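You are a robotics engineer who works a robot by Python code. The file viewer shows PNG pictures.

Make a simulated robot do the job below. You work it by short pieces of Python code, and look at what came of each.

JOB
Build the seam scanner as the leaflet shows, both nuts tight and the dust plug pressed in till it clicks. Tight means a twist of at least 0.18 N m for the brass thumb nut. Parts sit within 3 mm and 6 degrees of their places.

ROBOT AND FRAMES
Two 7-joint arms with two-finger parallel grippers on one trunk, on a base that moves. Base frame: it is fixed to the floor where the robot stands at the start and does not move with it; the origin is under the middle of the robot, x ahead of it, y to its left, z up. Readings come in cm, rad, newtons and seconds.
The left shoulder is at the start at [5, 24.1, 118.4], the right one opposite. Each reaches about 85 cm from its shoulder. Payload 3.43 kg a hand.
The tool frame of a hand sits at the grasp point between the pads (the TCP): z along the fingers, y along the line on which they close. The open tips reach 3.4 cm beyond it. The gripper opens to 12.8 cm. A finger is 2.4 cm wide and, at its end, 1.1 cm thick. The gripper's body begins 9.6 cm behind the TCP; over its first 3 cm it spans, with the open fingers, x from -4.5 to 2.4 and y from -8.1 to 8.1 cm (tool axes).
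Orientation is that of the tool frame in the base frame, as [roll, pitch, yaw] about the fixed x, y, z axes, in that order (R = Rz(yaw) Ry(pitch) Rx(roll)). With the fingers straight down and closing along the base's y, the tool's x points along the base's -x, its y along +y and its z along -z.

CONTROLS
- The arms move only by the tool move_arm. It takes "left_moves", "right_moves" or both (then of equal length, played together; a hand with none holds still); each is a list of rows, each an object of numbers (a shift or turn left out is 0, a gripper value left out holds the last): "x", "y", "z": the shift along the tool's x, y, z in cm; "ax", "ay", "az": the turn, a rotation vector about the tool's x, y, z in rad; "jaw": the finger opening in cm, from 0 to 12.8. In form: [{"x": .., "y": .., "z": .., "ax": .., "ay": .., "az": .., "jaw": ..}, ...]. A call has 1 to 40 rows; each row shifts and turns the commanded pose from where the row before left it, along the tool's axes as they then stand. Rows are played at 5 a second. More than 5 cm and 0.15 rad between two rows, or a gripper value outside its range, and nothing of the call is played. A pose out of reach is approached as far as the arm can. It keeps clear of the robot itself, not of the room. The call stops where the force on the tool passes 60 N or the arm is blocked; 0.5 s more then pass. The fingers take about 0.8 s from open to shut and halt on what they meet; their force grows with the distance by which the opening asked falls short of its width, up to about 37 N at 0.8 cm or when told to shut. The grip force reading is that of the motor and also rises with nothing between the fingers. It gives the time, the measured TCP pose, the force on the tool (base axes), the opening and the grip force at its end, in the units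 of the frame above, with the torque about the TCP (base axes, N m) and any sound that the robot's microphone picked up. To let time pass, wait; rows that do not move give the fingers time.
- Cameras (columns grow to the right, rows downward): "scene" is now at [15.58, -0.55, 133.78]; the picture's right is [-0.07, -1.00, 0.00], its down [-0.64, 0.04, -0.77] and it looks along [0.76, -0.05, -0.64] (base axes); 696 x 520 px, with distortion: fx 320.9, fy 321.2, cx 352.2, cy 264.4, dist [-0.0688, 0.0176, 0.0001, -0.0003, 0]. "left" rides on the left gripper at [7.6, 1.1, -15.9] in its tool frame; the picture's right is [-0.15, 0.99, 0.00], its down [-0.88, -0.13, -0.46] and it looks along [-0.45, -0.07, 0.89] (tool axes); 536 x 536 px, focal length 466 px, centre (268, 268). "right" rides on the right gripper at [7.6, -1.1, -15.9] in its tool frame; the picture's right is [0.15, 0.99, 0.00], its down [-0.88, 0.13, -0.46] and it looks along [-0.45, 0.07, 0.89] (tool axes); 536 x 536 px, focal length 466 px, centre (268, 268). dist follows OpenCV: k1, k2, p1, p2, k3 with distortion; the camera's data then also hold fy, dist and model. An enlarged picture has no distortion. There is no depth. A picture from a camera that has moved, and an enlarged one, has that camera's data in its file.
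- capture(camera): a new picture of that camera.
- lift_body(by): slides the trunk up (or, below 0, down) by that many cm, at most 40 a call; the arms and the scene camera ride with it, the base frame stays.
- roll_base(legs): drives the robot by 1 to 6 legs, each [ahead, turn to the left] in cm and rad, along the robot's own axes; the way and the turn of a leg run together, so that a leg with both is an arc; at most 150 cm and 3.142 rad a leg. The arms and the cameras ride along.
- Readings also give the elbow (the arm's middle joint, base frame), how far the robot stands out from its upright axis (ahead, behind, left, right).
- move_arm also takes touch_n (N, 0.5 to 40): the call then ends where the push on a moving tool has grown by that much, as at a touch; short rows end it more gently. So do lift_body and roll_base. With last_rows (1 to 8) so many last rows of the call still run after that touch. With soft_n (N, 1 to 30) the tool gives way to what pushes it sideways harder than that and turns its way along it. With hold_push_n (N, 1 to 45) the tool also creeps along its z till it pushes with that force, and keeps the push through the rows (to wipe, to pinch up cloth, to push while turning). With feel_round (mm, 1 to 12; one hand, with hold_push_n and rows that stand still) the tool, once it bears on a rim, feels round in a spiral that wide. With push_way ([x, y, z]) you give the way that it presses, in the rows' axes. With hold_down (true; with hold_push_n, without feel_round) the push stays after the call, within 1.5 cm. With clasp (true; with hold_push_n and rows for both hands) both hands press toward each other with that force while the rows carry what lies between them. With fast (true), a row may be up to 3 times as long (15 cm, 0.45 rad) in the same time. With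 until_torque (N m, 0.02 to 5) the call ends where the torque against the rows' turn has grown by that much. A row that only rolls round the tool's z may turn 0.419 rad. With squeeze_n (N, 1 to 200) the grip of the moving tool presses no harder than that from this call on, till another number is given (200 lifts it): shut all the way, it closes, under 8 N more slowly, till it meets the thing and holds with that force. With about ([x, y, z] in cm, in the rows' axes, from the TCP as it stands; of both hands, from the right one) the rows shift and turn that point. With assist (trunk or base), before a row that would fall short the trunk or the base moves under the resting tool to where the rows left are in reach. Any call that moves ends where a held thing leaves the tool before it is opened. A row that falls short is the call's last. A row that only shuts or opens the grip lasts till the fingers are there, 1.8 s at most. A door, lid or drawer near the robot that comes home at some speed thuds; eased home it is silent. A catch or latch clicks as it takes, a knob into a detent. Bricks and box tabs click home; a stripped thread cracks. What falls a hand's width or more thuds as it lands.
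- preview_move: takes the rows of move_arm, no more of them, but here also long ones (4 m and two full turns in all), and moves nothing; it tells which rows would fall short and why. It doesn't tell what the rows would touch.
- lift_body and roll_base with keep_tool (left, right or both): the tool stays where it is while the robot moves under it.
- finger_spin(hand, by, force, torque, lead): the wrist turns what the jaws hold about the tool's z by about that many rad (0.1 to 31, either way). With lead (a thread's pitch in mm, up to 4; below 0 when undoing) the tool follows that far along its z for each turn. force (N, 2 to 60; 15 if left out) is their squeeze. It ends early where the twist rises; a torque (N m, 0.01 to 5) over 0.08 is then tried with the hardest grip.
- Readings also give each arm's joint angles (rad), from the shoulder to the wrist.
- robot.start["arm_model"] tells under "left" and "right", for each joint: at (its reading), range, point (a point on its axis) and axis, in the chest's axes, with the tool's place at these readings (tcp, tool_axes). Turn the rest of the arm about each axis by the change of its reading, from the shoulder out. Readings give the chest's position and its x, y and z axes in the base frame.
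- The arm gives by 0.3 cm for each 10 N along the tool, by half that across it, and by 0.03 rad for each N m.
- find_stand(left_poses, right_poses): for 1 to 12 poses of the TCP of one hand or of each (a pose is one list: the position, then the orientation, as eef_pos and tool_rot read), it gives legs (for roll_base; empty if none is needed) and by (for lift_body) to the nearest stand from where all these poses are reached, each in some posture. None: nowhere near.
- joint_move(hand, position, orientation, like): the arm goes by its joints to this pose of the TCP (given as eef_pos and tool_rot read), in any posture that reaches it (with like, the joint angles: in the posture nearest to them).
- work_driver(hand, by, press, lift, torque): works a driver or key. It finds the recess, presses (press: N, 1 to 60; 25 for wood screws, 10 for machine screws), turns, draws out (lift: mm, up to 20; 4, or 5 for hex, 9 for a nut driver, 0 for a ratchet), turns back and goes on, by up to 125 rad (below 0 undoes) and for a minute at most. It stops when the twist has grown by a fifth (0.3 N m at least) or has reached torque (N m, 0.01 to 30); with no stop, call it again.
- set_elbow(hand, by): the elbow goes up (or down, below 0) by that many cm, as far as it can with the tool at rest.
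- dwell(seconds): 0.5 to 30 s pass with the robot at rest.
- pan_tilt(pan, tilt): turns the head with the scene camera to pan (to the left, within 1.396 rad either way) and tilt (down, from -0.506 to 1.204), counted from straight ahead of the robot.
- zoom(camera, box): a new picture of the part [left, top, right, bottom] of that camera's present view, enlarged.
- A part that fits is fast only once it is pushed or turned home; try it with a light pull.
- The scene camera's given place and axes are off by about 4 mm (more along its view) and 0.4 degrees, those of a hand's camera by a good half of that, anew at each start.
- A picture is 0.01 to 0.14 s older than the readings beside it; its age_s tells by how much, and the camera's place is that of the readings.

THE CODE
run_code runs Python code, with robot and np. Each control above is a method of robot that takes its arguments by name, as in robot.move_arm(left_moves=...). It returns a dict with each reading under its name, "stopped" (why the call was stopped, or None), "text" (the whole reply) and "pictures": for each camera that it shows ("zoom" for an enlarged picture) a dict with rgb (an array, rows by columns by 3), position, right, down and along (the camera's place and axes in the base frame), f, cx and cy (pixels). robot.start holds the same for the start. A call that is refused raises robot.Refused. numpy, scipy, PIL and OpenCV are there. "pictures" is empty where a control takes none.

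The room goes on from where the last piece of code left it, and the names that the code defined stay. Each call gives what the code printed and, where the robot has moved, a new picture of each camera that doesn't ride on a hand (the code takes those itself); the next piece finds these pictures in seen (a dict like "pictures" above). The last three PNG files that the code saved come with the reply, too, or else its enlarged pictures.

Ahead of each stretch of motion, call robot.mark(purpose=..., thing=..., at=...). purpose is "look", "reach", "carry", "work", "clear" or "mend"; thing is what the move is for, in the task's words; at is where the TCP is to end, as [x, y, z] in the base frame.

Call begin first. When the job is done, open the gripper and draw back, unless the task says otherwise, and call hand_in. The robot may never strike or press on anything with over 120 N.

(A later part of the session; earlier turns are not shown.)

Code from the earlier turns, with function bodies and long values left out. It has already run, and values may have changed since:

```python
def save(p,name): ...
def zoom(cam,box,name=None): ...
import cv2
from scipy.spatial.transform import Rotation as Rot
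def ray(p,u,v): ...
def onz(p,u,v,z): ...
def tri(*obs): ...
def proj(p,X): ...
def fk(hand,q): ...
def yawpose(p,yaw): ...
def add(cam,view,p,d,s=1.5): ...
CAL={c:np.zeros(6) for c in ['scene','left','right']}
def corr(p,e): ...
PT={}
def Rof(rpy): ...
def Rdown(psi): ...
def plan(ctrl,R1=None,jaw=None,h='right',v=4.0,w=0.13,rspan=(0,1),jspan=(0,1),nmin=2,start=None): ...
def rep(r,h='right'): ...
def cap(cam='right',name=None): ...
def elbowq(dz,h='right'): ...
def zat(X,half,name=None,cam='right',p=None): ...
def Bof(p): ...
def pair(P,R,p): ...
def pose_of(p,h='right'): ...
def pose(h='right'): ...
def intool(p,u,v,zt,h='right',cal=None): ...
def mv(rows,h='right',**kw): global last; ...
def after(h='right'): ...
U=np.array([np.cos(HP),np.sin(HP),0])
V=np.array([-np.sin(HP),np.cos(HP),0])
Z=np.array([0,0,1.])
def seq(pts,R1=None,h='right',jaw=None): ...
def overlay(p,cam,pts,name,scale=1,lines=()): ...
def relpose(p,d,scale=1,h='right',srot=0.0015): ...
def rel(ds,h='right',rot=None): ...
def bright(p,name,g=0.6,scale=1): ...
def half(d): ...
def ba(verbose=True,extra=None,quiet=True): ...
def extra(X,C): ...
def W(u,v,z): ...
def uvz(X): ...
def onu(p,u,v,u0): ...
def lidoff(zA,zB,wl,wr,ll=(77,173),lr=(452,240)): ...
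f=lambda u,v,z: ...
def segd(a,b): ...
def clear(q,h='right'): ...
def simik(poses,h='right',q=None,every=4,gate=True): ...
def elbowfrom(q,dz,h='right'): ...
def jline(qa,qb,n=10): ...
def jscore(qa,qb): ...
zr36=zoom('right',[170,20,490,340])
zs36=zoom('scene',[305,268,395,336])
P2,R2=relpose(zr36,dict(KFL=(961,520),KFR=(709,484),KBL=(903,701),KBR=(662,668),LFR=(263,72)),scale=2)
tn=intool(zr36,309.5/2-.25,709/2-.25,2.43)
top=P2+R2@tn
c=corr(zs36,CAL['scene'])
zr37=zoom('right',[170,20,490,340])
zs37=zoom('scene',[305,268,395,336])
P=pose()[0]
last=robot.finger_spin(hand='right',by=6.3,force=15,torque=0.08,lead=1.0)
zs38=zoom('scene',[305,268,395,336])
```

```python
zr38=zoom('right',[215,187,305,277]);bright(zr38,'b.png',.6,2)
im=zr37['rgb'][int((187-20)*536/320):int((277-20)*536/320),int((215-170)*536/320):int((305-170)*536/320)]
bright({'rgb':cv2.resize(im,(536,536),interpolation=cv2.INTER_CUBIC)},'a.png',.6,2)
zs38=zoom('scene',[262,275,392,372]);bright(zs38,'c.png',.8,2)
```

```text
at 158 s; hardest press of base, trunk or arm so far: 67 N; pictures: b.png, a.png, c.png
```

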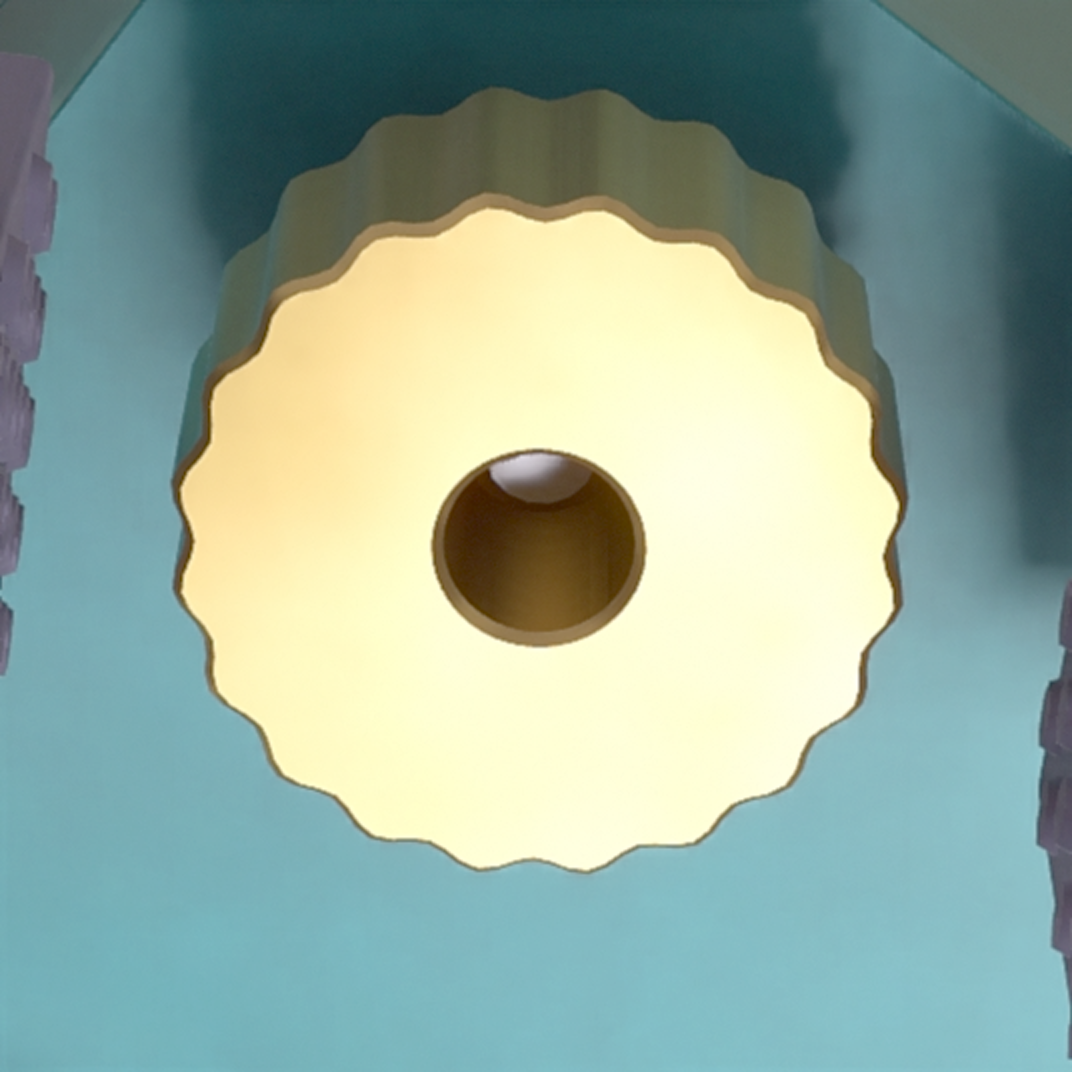

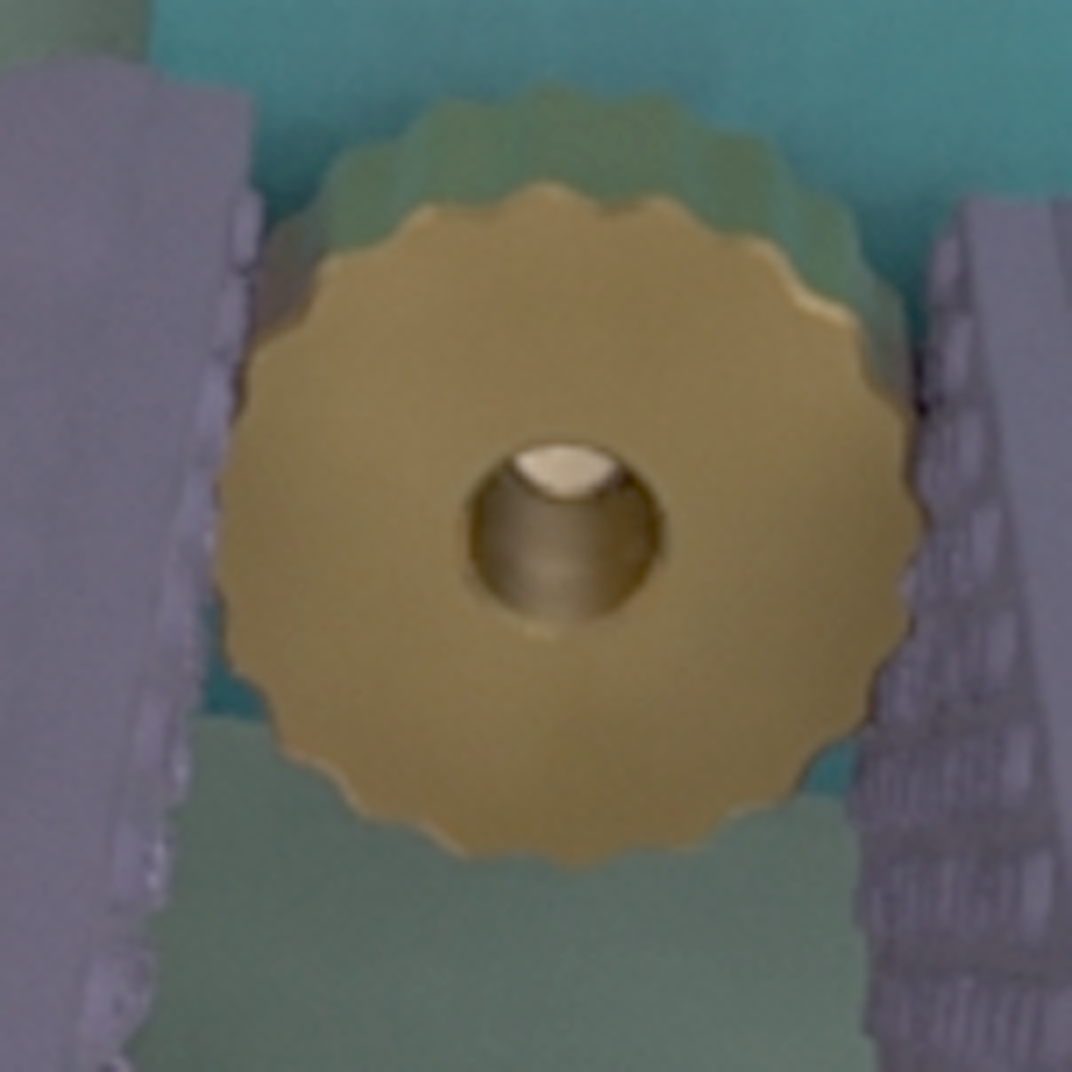

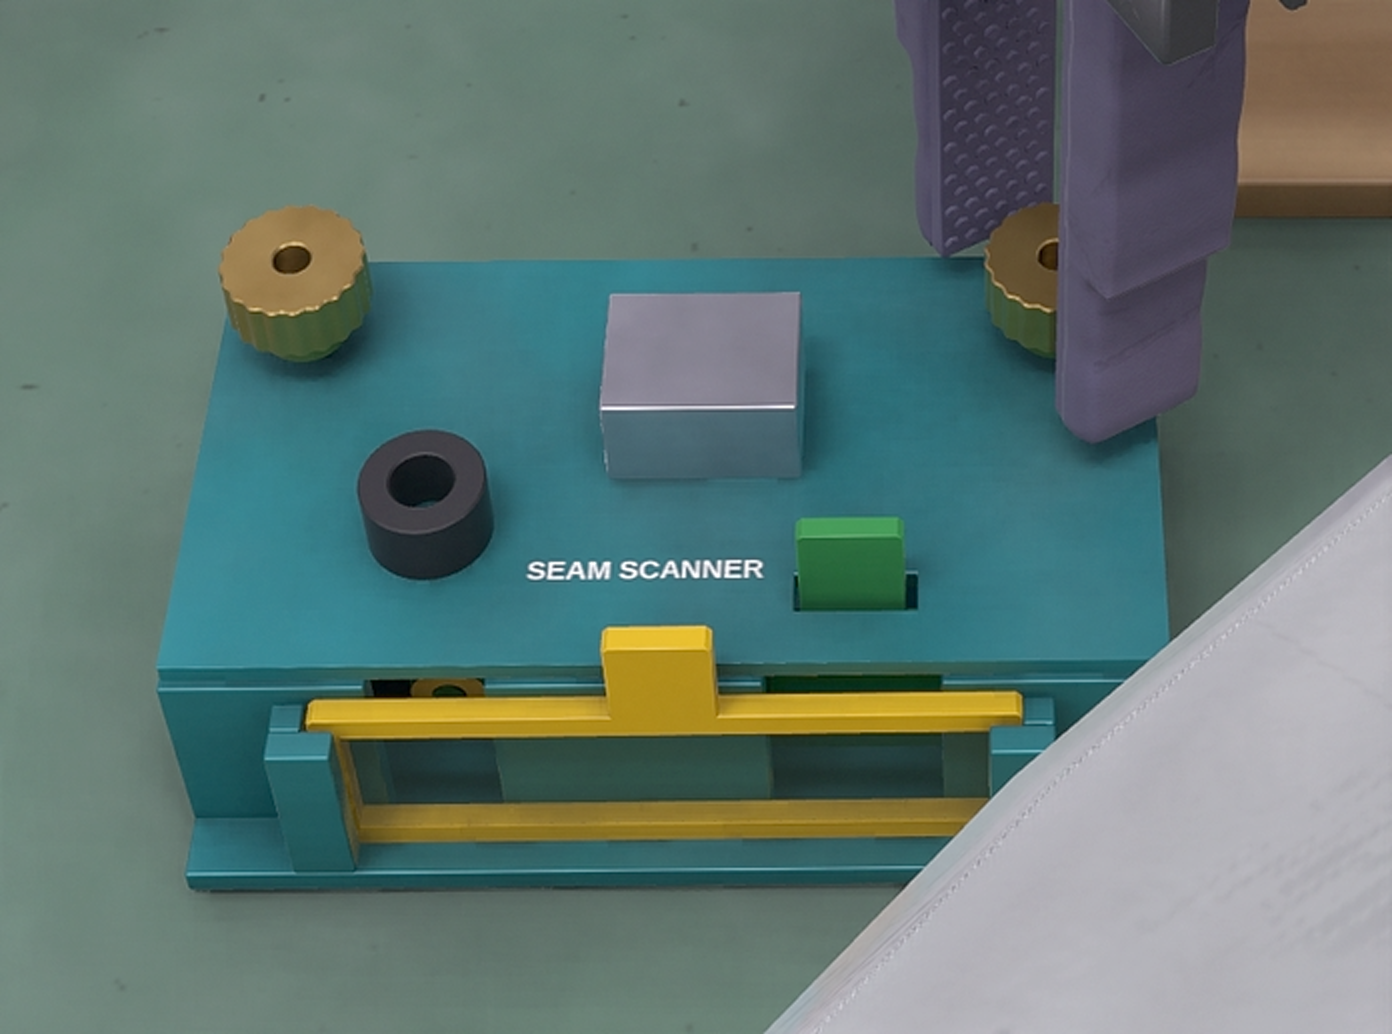

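```python
last=robot.finger_spin(hand='right',by=18,force=15,torque=0.08,lead=1.0);rep(last);after();print(last['text'][-200:])
p=cap('right','a.png');zr39=zoom('right',[215,187,305,277]);bright(zr39,'b.png',.6,2)
zs39=zoom('scene',[262,275,392,372]);bright(zs39,'c.png',.8,2)
```

```text
t 204.2 stop: None | pos [64.25 -1.75 94.16] psi -0.050 zax [-0.01   0.005] F [0.0, -0.5, 0.8] M [0.0, 0.01, 0.05] gap 3.85 gf 0.0 
   elbow [66.06, -28.04, 132.58] q [-0.36, 1.939, -0.023, 2.135, -1.464, 1.049, 1.756] chest z 122.71
    {'left_mean force': [-0.08, -0.17, -0.1], 'right_mean force': [0.24, 0.47, 0.31], 'hardest press of base, trunk or arm so far': '67 N', 'stops so far': 1, 'fingers rolled': 17.994, 'strokes': 7}
   camTCP [64.265 -1.644 94.257] psi -0.050 zax [-0.008  0.002]
axes: [[0.4448, 0.8957, 0.0], [-0.8957, 0.4448, 0.0], [0.0, 0.0, 1.0]]
head pan, tilt: [-0.949, 0.75]
hardest press of base, trunk or arm so far: 67 N
stops so far: 1
fingers rolled: 17.994
strokes: 7
at 204 s; hardest press of base, trunk or arm so far: 67 N; pictures: scene, a.png, b.png, c.png
```

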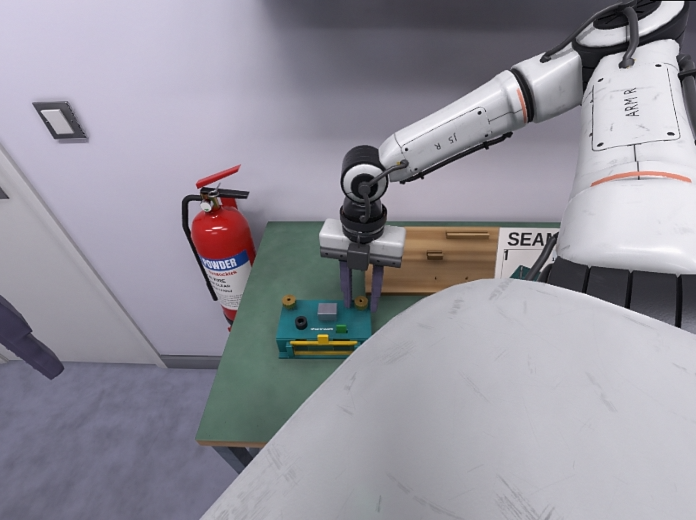

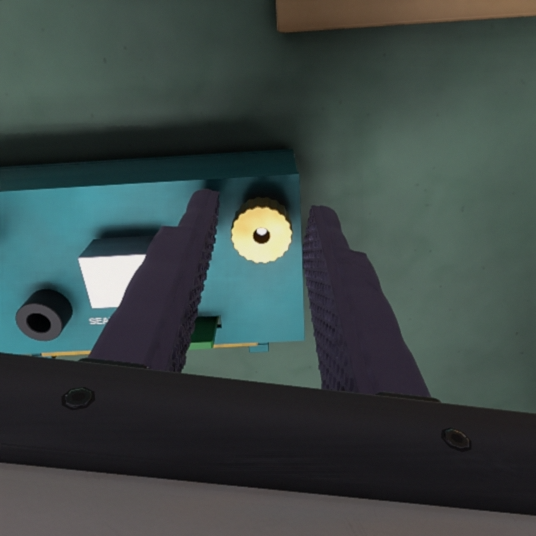

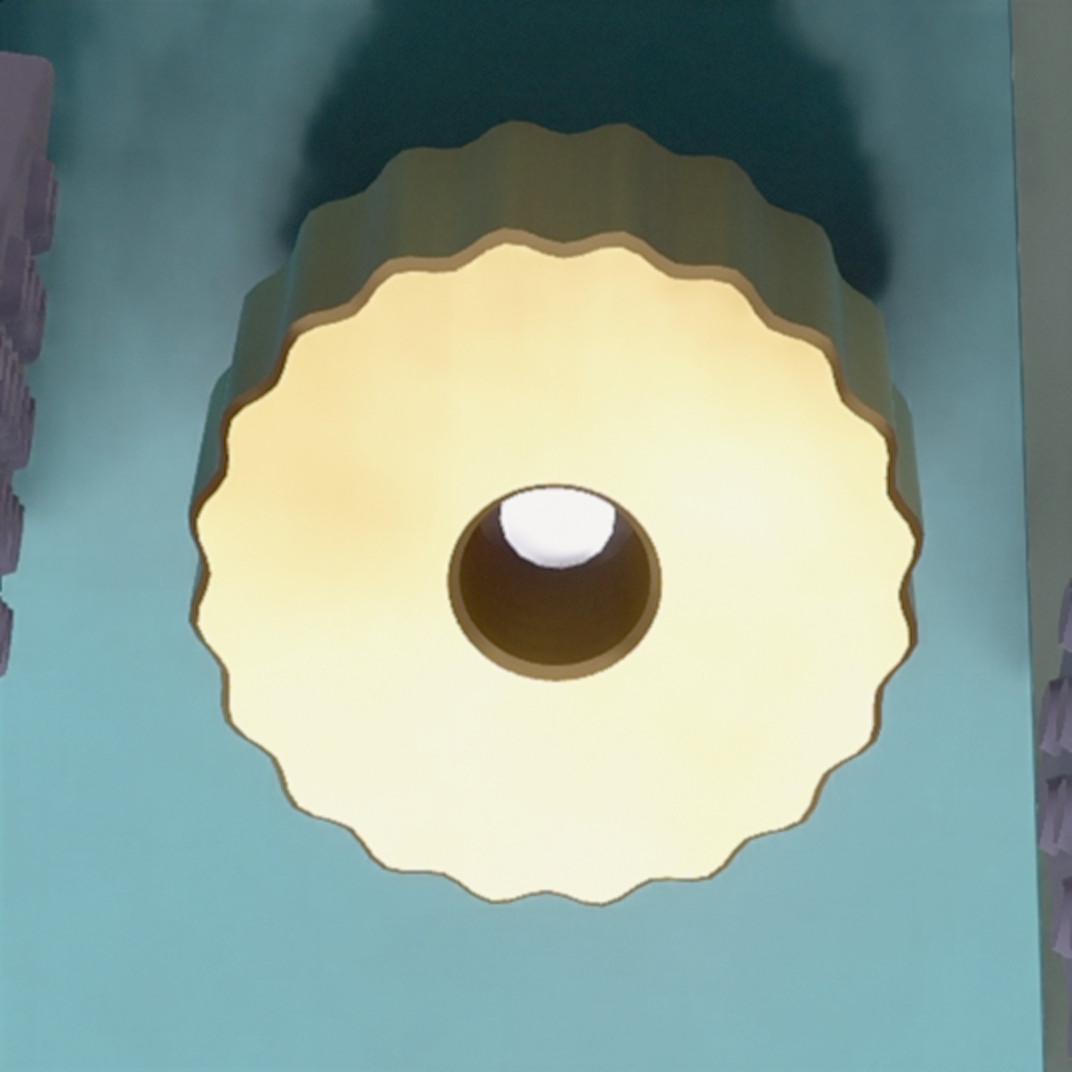

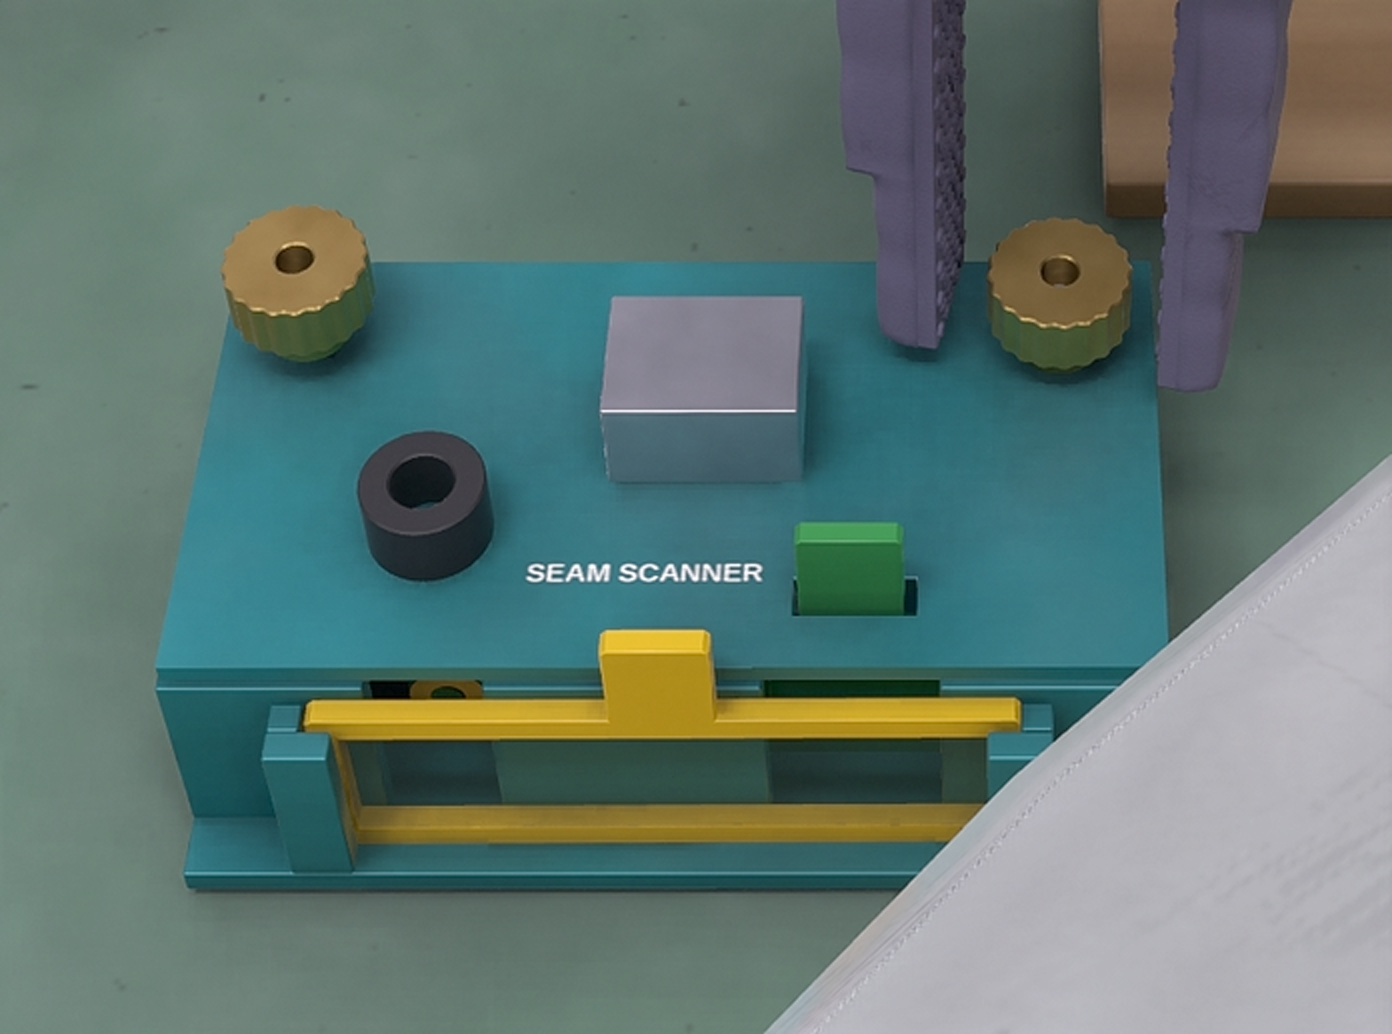

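```python
last=robot.set_elbow(hand='right',by=8);rep(last)
def rollposes(a,n=12):
    P,R=pose();return [(P,R@Rot.from_rotvec([0,0,x]).as_matrix()) for x in np.linspace(0,a,n+1)[1:]]
simik(rollposes(-2.5),every=4)
mv([{'az':-.3},{'az':-.38},{'az':-.38},{'az':-.38},{'az':-.38},{'az':-.38},{'az':-.3,'jaw':3.2},{},{'jaw':0}],squeeze_n=20)
mv([{'az':.12,'z':.002}]*28,until_torque=0.1)
zr39=zoom('right',[215,187,305,277]);bright(zr39,'b.png',.6,2)
zs39=zoom('scene',[262,275,392,372]);bright(zs39,'c.png',.8,1)
```

```text
t 205.4 stop: None | pos [64.13 -1.73 94.09] psi -0.050 zax [-0.01   0.003] F [0.5, -0.5, -0.1] M [0.0, 0.01, 0.01] gap 3.85 gf 0.1 
   elbow [63.0, -21.3, 140.59] q [-0.436, 2.304, -0.178, 2.136, -1.192, 0.679, 1.642] chest z 122.8
    {'hardest press of base, trunk or arm so far': '67 N', 'stops so far': 1}
0 [64.2 -1.7 94.2] [-0.43  2.27 -0.16  2.14 -1.22  0.72  1.46] elb [ 63.6 -22.  140. ] clr 12.1 9.2 err 0.0000
4 [64.2 -1.7 94.2] [-0.4   2.16 -0.11  2.14 -1.32  0.83  0.68] elb [ 64.8 -24.4 137.6] clr 11.1 12.2 err 0.0000
8 [64.2 -1.7 94.2] [-0.39  2.07 -0.07  2.14 -1.38  0.92 -0.13] elb [ 65.5 -25.9 135.7] clr 10.2 12.8 err 0.0000
11 [64.2 -1.7 94.2] [-0.38  2.02 -0.05  2.14 -1.42  0.97 -0.75] elb [ 65.8 -26.7 134.5] clr 9.6 9.8 err 0.0000
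worst clearance [9.6 9.2]
t 208.0 stop: None | pos [64.19 -1.72 94.1 ] psi 2.453 zax [-0.006  0.001] F [0.3, 0.1, 0.2] M [-0.01, 0.05, 0.06] gap 2.46 gf 16.9 
   elbow [65.81, -26.68, 134.9] q [-0.377, 2.018, -0.056, 2.135, -1.419, 0.97, -0.756] chest z 122.8
    {'left_mean force': [0.1, -0.03, 0.03], 'right_mean force': [-0.2, 0.2, 0.03], "right joints allow a turn about the tool's z of": [4.014, -2.269], 'hardest press of base, trunk or arm so far': '67 N', 'stops so far': 1}
   camTCP [64.22  -1.72  94.216] psi 2.454 zax [-0.009  0.001]
t 210.4 stop: stopped in row 9 (right hand): the torque grew by the amount asked; the commanded pose is now the measured one | pos [64.16 -1.73 94.08] psi 1.471 zax [-0.004  0.   ] F [-0.5, 1.1, 0.5] M [0.01, -0.02, -0.12] gap 2.45 gf 18.1 
   elbow [64.82, -25.43, 136.32] q [-0.382, 2.101, -0.094, 2.138, -1.361, 0.89, 0.209] chest z 122.67
    {"right joints allow a turn about the tool's z of": [3.142, -3.142], 'hardest press of base, trunk or arm so far': '67 N', 'stops so far': 1, 'stopped in row 9 (right hand)': 'the torque grew by the amount asked; the commanded pose is now the measured one'}
   camTCP [64.061 -1.646 94.176] psi 1.469 zax [-0.004  0.   ]
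at 210 s; hardest press of base, trunk or arm so far: 67 N; pictures: scene, b.png, c.png
```

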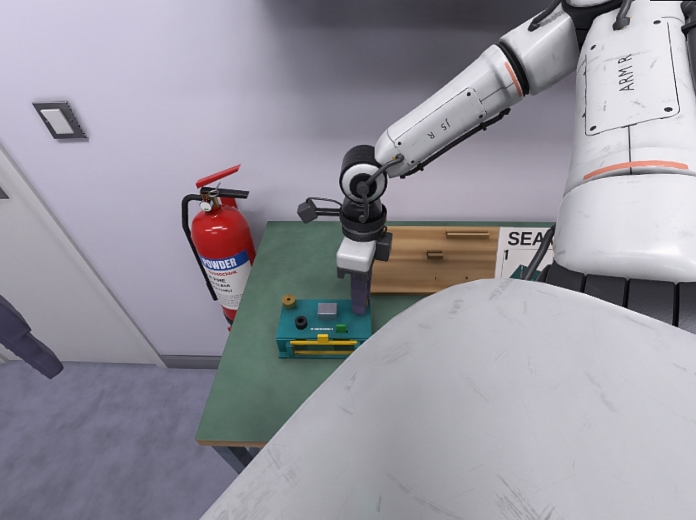

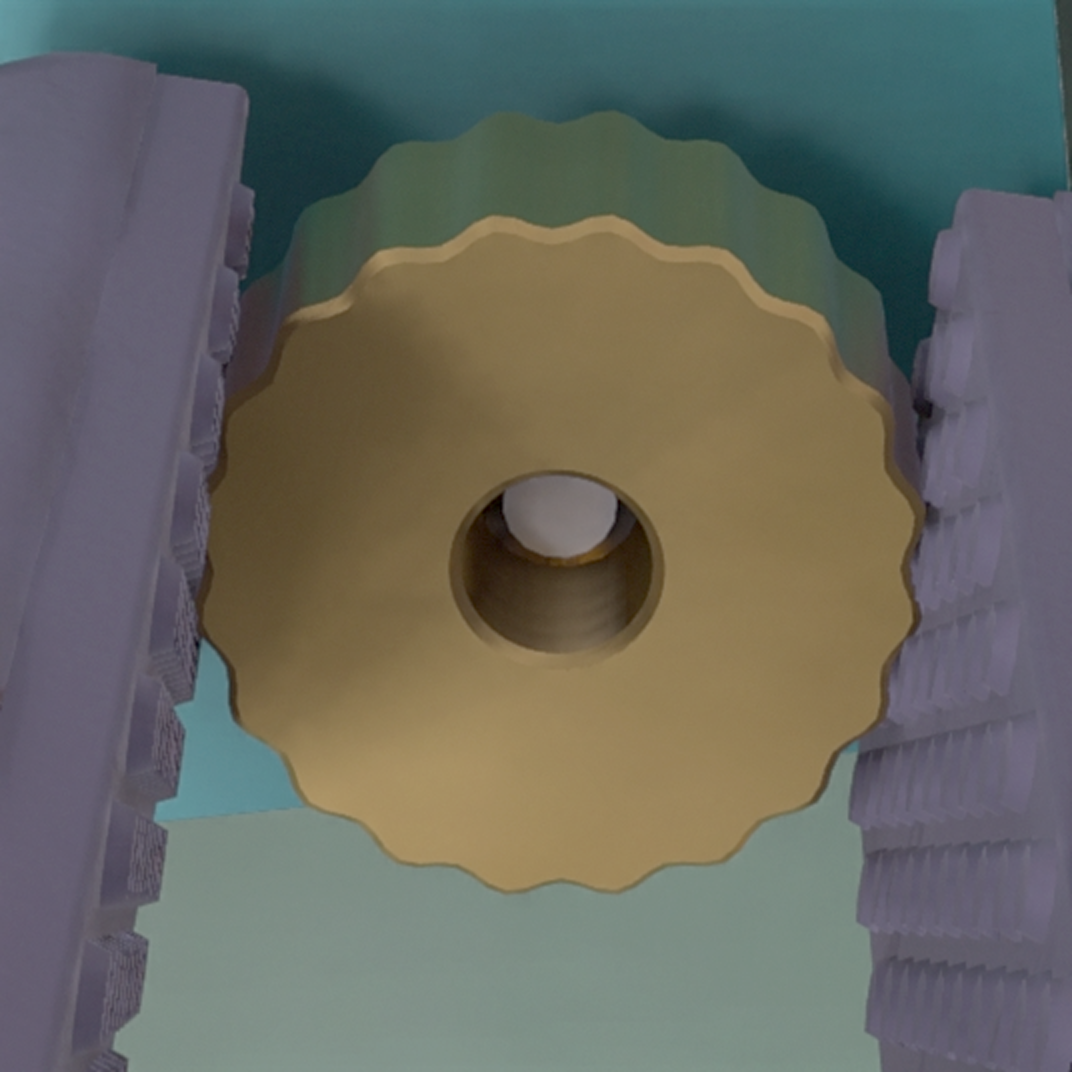

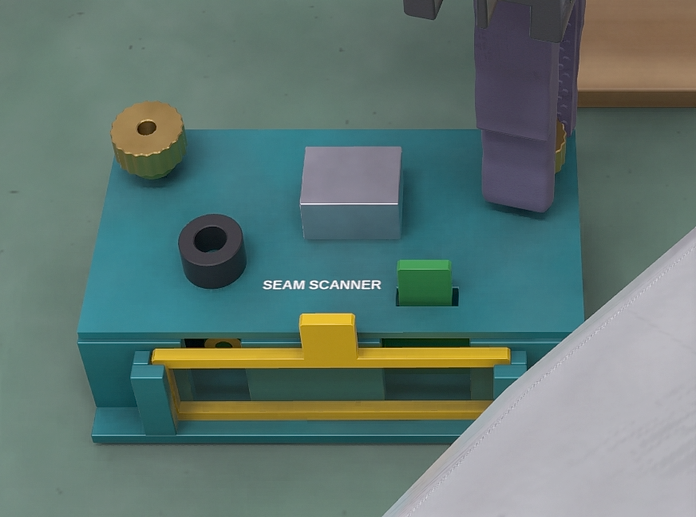

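```python
mv([{'jaw':0},{'az':.01},{'az':.01},{},{},{}],squeeze_n=200,hold_push_n=10)
print(last['text'][-400:])
```

```text
t 211.8 stop: None | pos [64.15 -1.73 94.08] psi 1.463 zax [ 0.    -0.002] F [1.2, -1.9, 10.4] M [-0.07, 0.02, 0.08] gap 2.4 gf 36.4 
   elbow [65.18, -25.06, 136.49] q [-0.389, 2.105, -0.091, 2.136, -1.365, 0.888, 0.223] chest z 122.69
    {'left_mean force': [0.31, 0.09, -0.08], 'right_mean force': [0.68, -2.43, 10.3], "right joints allow a turn about the tool's z of": [3.142, -3.142], 'hardest press of base, trunk or arm so far': '67 N', 'stops so far': 1}
   camTCP [64.053 -1.648 94.172] psi 1.460 zax [ 0. -0.]
ow a turn about the tool's z of: [3.142, -3.142]
trunk travel left (down, up): [-39.7, 0.4]
robot x, y, heading: [13.94, -13.92, 1.107]
stands out: [42.7, 28.0, 38.2, 58.1]
chest position: [13.77, -13.94, 122.69]
chest axes: [[0.4448, 0.8956, 0.0008], [-0.8956, 0.4448, -0.0005], [-0.0008, -0.0005, 1.0]]
head pan, tilt: [-0.949, 0.75]
hardest press of base, trunk or arm so far: 67 N
stops so far: 1
at 212 s; hardest press of base, trunk or arm so far: 67 N; pictures: scene
```

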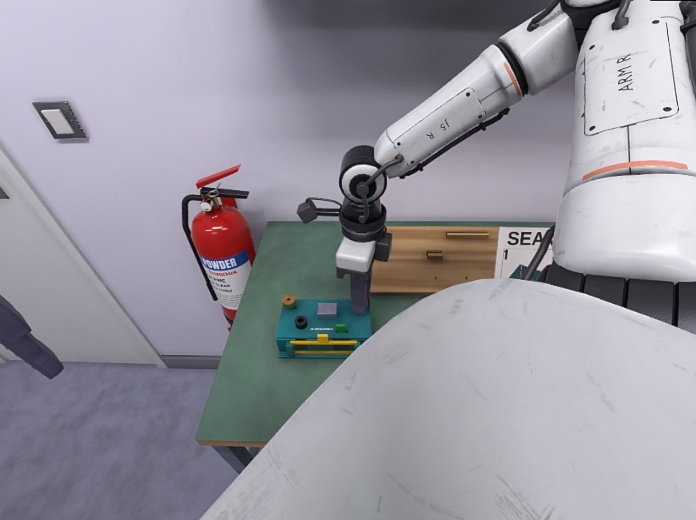

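```python
mv([{'az':.015}]*14+[{},{},{}],hold_push_n=10,until_torque=0.2)
zr39=zoom('right',[215,187,305,277]);bright(zr39,'b.png',.6,1)
zs39=zoom('scene',[262,275,392,372]);bright(zs39,'c.png',.8,1)
```

```text
t 217.4 stop: None | pos [64.18 -1.7  94.02] psi 1.250 zax [ 0.001 -0.005] F [-0.1, -1.7, 9.7] M [-0.08, -0.02, 0.16] gap 2.4 gf 36.3 
   elbow [64.73, -24.72, 136.58] q [-0.401, 2.126, -0.091, 2.135, -1.351, 0.871, 0.431] chest z 122.69
    {'left_mean force': [-0.14, -0.28, -0.05], 'right_mean force': [0.12, -2.67, 9.72], "right joints allow a turn about the tool's z of": [2.967, -3.491], 'hardest press of base, trunk or arm so far': '67 N', 'stops so far': 1}
   camTCP [64.202 -1.527 94.099] psi 1.251 zax [ 0.    -0.004]
at 217 s; hardest press of base, trunk or arm so far: 67 N; pictures: scene, b.png, c.png
```

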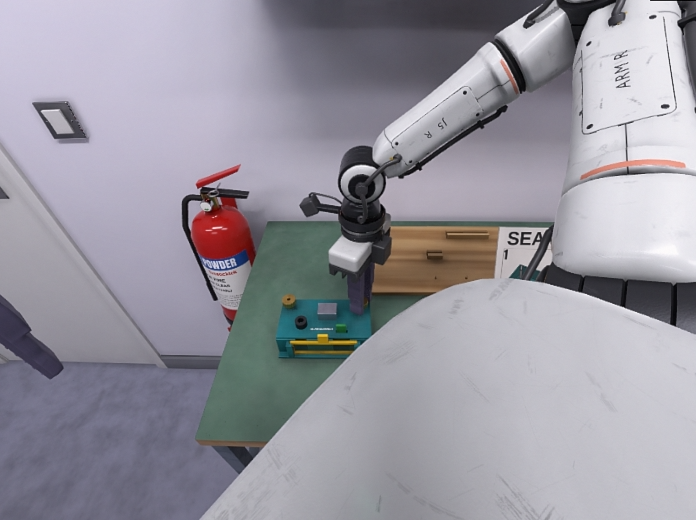

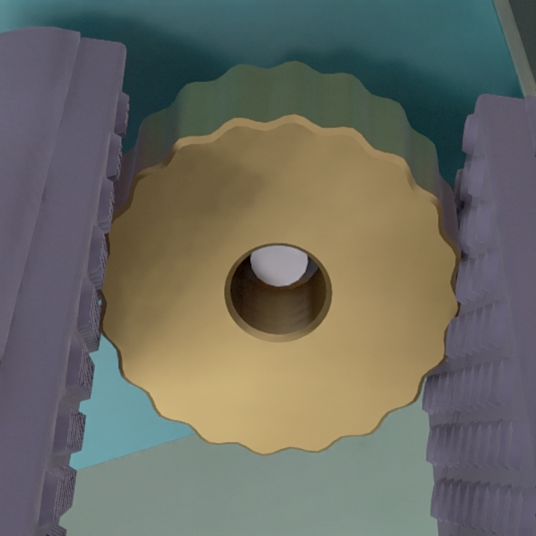

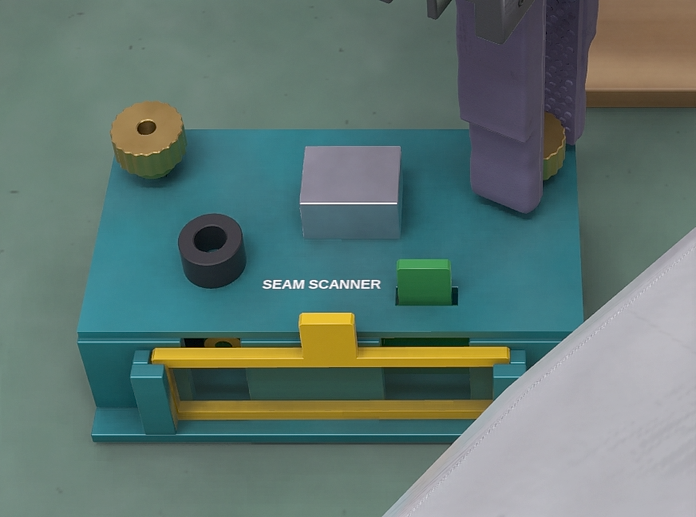

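```python
mv([{'az':.025}]*12,hold_push_n=12,until_torque=0.15)
zr39=zoom('right',[215,187,305,277]);bright(zr39,'b.png',.6,1)
zs39=zoom('scene',[262,275,392,372]);bright(zs39,'c.png',.8,1)
```

```text
t 219.8 stop: stopped in row 5 (right hand): the torque grew by the amount asked; the commanded pose is now the measured one | pos [64.21 -1.7  93.99] psi 1.158 zax [-0.004 -0.001] F [-3.0, -1.0, 2.1] M [-0.04, 0.03, 0.01] gap 2.4 gf 36.2 
   elbow [64.92, -24.66, 136.8] q [-0.393, 2.128, -0.105, 2.136, -1.346, 0.859, 0.517] chest z 122.67
    {"right joints allow a turn about the tool's z of": [2.793, -3.491], 'hardest press of base, trunk or arm so far': '67 N', 'stops so far': 1, 'stopped in row 5 (right hand)': 'the torque grew by the amount asked; the commanded pose is now the measured one'}
   camTCP [64.144 -1.617 94.024] psi 1.159 zax [-0.004  0.003]
at 220 s; hardest press of base, trunk or arm so far: 67 N; pictures: scene, b.png, c.png
```

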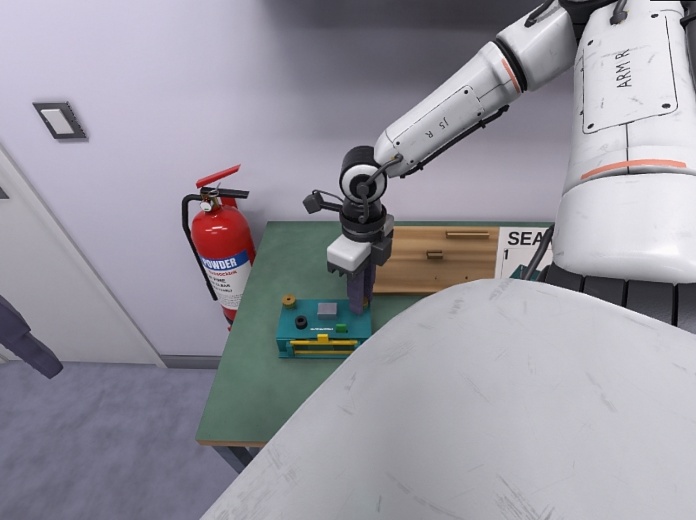

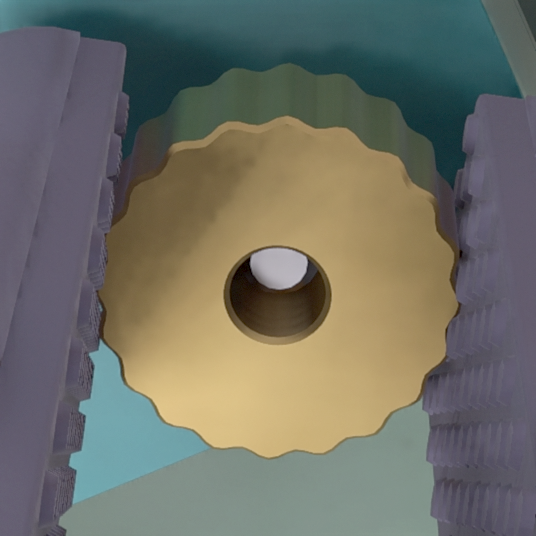

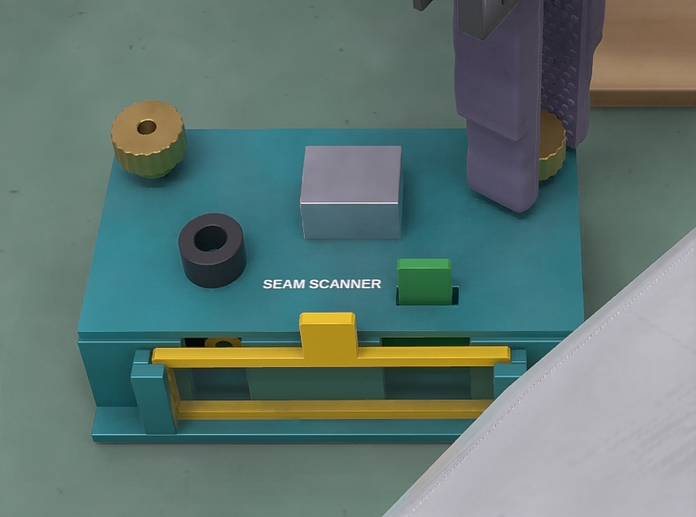

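```python
mv([{'az':.025}]*12,hold_push_n=10,until_torque=0.28)
zr39=zoom('right',[215,187,305,277]);bright(zr39,'b.png',.6,1)
zs39=zoom('scene',[262,275,392,372]);bright(zs39,'c.png',.8,2)
```

```text
t 223.7 stop: None | pos [64.36 -1.57 93.93] psi 0.874 zax [-0.002  0.003] F [-1.4, 0.3, 9.4] M [-0.06, 0.0, 0.24] gap 2.42 gf 36.8 
   elbow [64.84, -24.49, 137.46] q [-0.408, 2.154, -0.112, 2.131, -1.33, 0.827, 0.792] chest z 122.69
    {"right joints allow a turn about the tool's z of": [2.443, -3.84], 'hardest press of base, trunk or arm so far': '67 N', 'stops so far': 1}
   camTCP [64.266 -1.435 93.834] psi 0.874 zax [-0.002  0.004]
at 224 s; hardest press of base, trunk or arm so far: 67 N; pictures: scene, b.png, c.png
```

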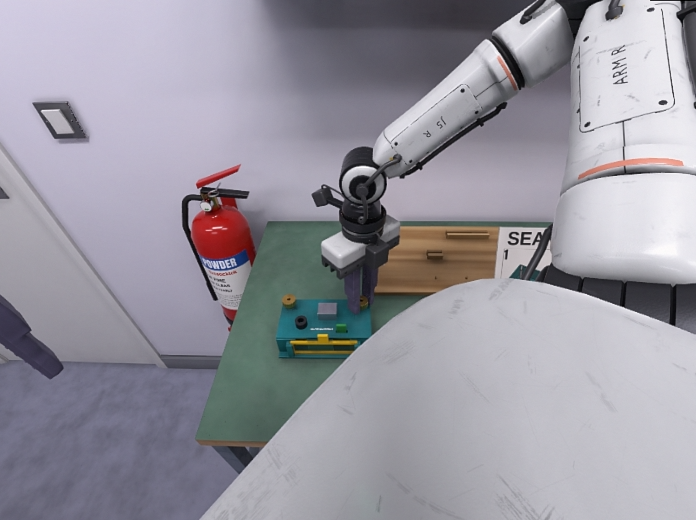

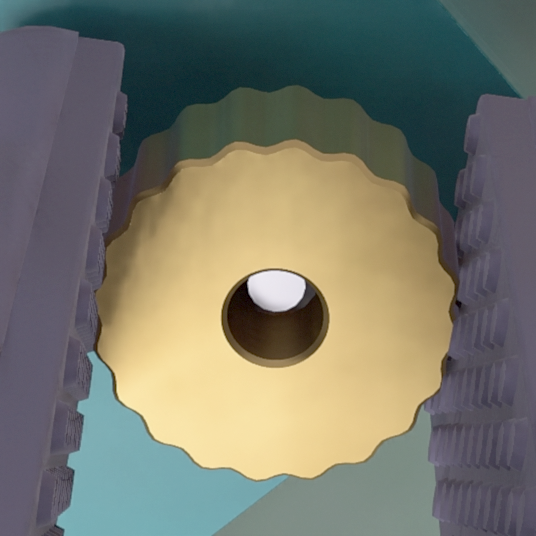

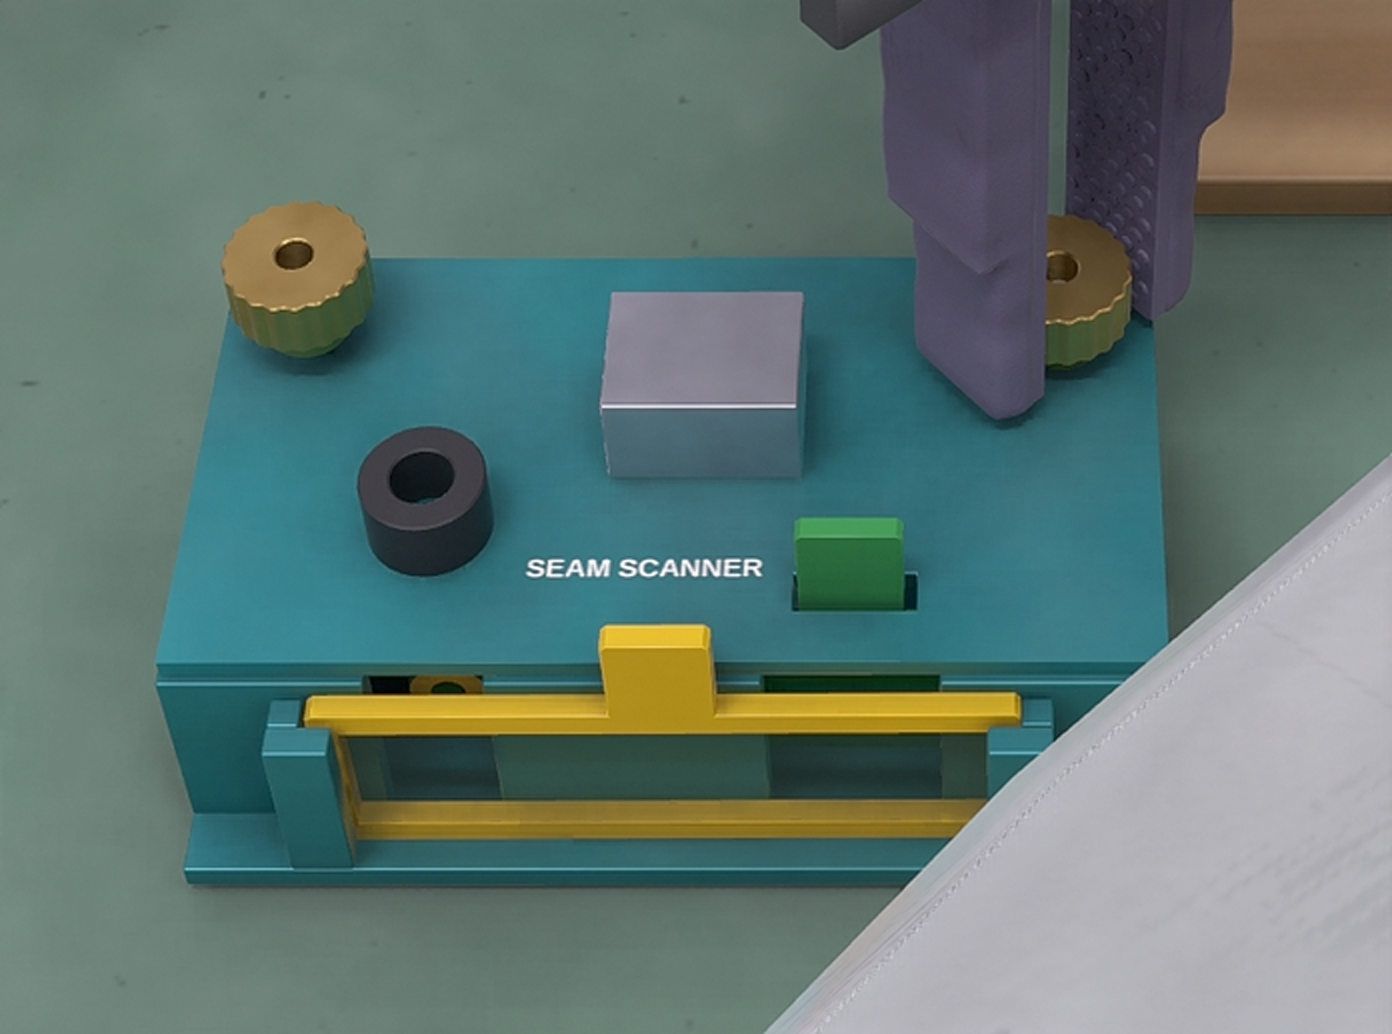

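```python
c=corr(zs39,CAL['scene']);NL=onz(c,293.5/2,254.5/2,92.25);NR=onz(c,1061.5/2,267.5/2,91.87);print(uvz(NL),uvz(NR),uvz(pose()[0]))
T=NL-0.06*U-0.06*V;T[2]=0
P,R=pose()
robot.mark(purpose='clear',thing='right brass thumb nut',at=list(P+3*Z))
mv([{'jaw':3.6}]+rel([[0,0,.6],[0,0,1.2],[0,0,1.2]]))
Rw=Rdown(3.7)
rows=plan([P+4.5*Z,T+98.5*Z,T+96.9*Z],Rw,w=.145)
for dz in [0,3]:
    print(dz);q=simik(plan.poses,q=elbowq(dz),every=6,gate=False)
    simik([(T+94.6*Z,Rw@Rot.from_rotvec([0,0,x]).as_matrix()) for x in np.linspace(0,4.2,22)],q=q,every=7,gate=False)
```

```text
[63.116  2.173 92.25 ] [ 63.155 -11.471  91.87 ] [ 63.285 -11.276  93.834]
t 225.4 stop: None | pos [64.32 -1.74 96.53] psi 0.866 zax [-0.003  0.002] F [1.0, 0.1, 1.0] M [-0.01, -0.02, -0.03] gap 3.62 gf 0.0 
   elbow [63.82, -25.67, 138.62] q [-0.297, 2.166, -0.138, 2.147, -1.265, 0.89, 0.761] chest z 122.64
    {"right joints allow a turn about the tool's z of": [2.443, -3.84], 'hardest press of base, trunk or arm so far': '67 N', 'stops so far': 1}
   camTCP [64.245 -1.593 96.57 ] psi 0.864 zax [-0.001  0.004]
0
0 [64.2 -1.5 96.9] [-0.3   2.17 -0.12  2.14 -1.26  0.91  0.72] elb [ 63.8 -25.7 138.5] clr 12.5 11.3 err 0.0001
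6 [63.6  2.6 98.3] [-0.47  2.15  0.15  2.07 -1.25  1.02 -0.02] elb [ 64.9 -23.4 137.1] clr 14.5 17.8 err 0.0000
12 [62.9  6.3 98.4] [-0.65  2.18  0.37  1.98 -1.24  1.06 -0.83] elb [ 65.6 -20.2 136.1] clr 15.1 17.4 err 0.0000
18 [62.2 10.3 98. ] [-0.83  2.25  0.55  1.87 -1.23  1.08 -1.64] elb [ 65.8 -16.3 135. ] clr 14.7 21.4 err 0.0000
21 [62.  11.8 96.9] [-0.91  2.28  0.6   1.83 -1.24  1.07 -1.91] elb [ 65.8 -14.7 134.3] clr 14.5 23.9 err 0.0000
worst clearance [12.5 11.3]
0 [62.  11.8 94.6] [-0.96  2.29  0.59  1.82 -1.26  1.02 -1.9 ] elb [ 66.  -13.8 133.5] clr 14.1 24.1 err 0.0000
7 [62.  11.8 94.6] [-0.88  2.4   0.43  1.82 -1.14  0.9  -0.56] elb [ 64.4 -12.2 136.1] clr 16.1 24.0 err 0.0001
14 [62.  11.8 94.6] [-0.81  2.57  0.24  1.82 -0.92  0.75  0.72] elb [ 61.4  -9.5 139.4] clr 18.6 24.2 err 0.0001
21 [62.  11.8 94.6] [-0.81  2.57  0.24  1.82 -0.92  0.75  2.12] elb [ 61.4  -9.5 139.4] clr 18.6 23.9 err 0.0001
worst clearance [14.1 22.4]
3
0 [64.2 -1.5 96.9] [-0.33  2.31 -0.18  2.14 -1.13  0.77  0.65] elb [ 62.2 -23.  141.5] clr 13.7 11.3 err 0.0001
6 [63.6  2.6 98.3] [-0.45  2.23  0.08  2.07 -1.17  0.93 -0.06] elb [ 63.9 -22.1 139.1] clr 15.7 17.8 err 0.0000
12 [62.9  6.3 98.4] [-0.62  2.23  0.31  1.98 -1.2   1.01 -0.85] elb [ 65.  -19.6 137.2] clr 15.9 17.4 err 0.0000
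18 [62.2 10.3 98. ] [-0.81  2.28  0.51  1.87 -1.2   1.06 -1.66] elb [ 65.4 -16.  135.8] clr 15.2 21.4 err 0.0000
21 [62.  11.8 96.9] [-0.89  2.3   0.56  1.83 -1.21  1.05 -1.93] elb [ 65.5 -14.4 134.9] clr 14.9 23.9 err 0.0000
worst clearance [13.7 11.3]
0 [62.  11.8 94.6] [-0.94  2.32  0.55  1.82 -1.24  0.99 -1.91] elb [ 65.6 -13.5 134.1] clr 14.5 24.1 err 0.0000
7 [62.  11.8 94.6] [-0.86  2.44  0.38  1.82 -1.09  0.86 -0.58] elb [ 63.7 -11.6 137. ] clr 16.8 24.0 err 0.0001
14 [62.  11.8 94.6] [-0.81  2.57  0.24  1.82 -0.92  0.75  0.72] elb [ 61.4  -9.5 139.4] clr 18.6 24.2 err 0.0001
21 [62.  11.8 94.6] [-0.81  2.57  0.24  1.82 -0.92  0.75  2.12] elb [ 61.4  -9.5 139.4] clr 18.6 23.9 err 0.0001
worst clearance [14.5 22.4]
at 225 s; hardest press of base, trunk or arm so far: 67 N; pictures: scene
```

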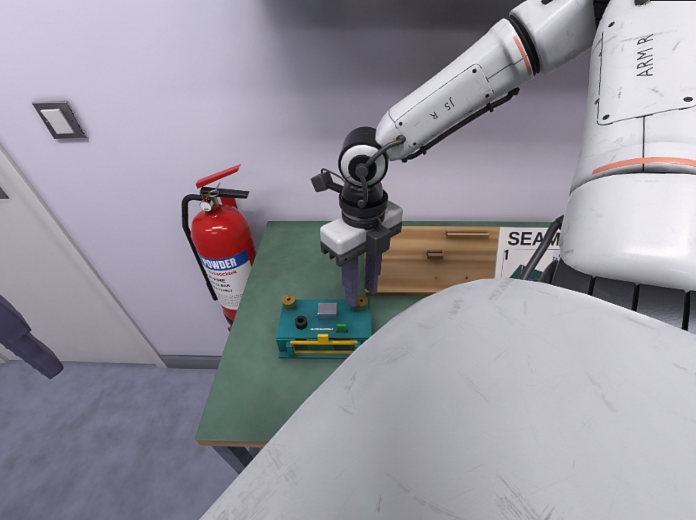

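```python
zr40=zoom('right',[215,165,305,255]);bright(zr40,'a.png',.6,1)
robot.mark(purpose='reach',thing='left brass thumb nut',at=list(T+94.6*Z))
mv(rows)
zr41=zoom('right',[215,165,305,255]);bright(zr41,'b.png',.6,1)
```

```text
t 230.1 stop: None | pos [62.08 11.6  96.83] psi -2.580 zax [-0.    -0.003] F [0.2, 0.5, -0.3] M [-0.01, -0.01, 0.01] gap 3.62 gf 0.1 
   elbow [65.88, -14.51, 134.42] q [-0.902, 2.288, 0.583, 1.831, -1.227, 1.063, -1.92] chest z 122.64
    {"right joints allow a turn about the tool's z of": [5.061, -1.047], 'hardest press of base, trunk or arm so far': '67 N', 'stops so far': 1}
   camTCP [62.016 11.617 96.921] psi -2.583 zax [-0.004 -0.004]
at 230 s; hardest press of base, trunk or arm so far: 67 N; pictures: scene, a.png, b.png
```

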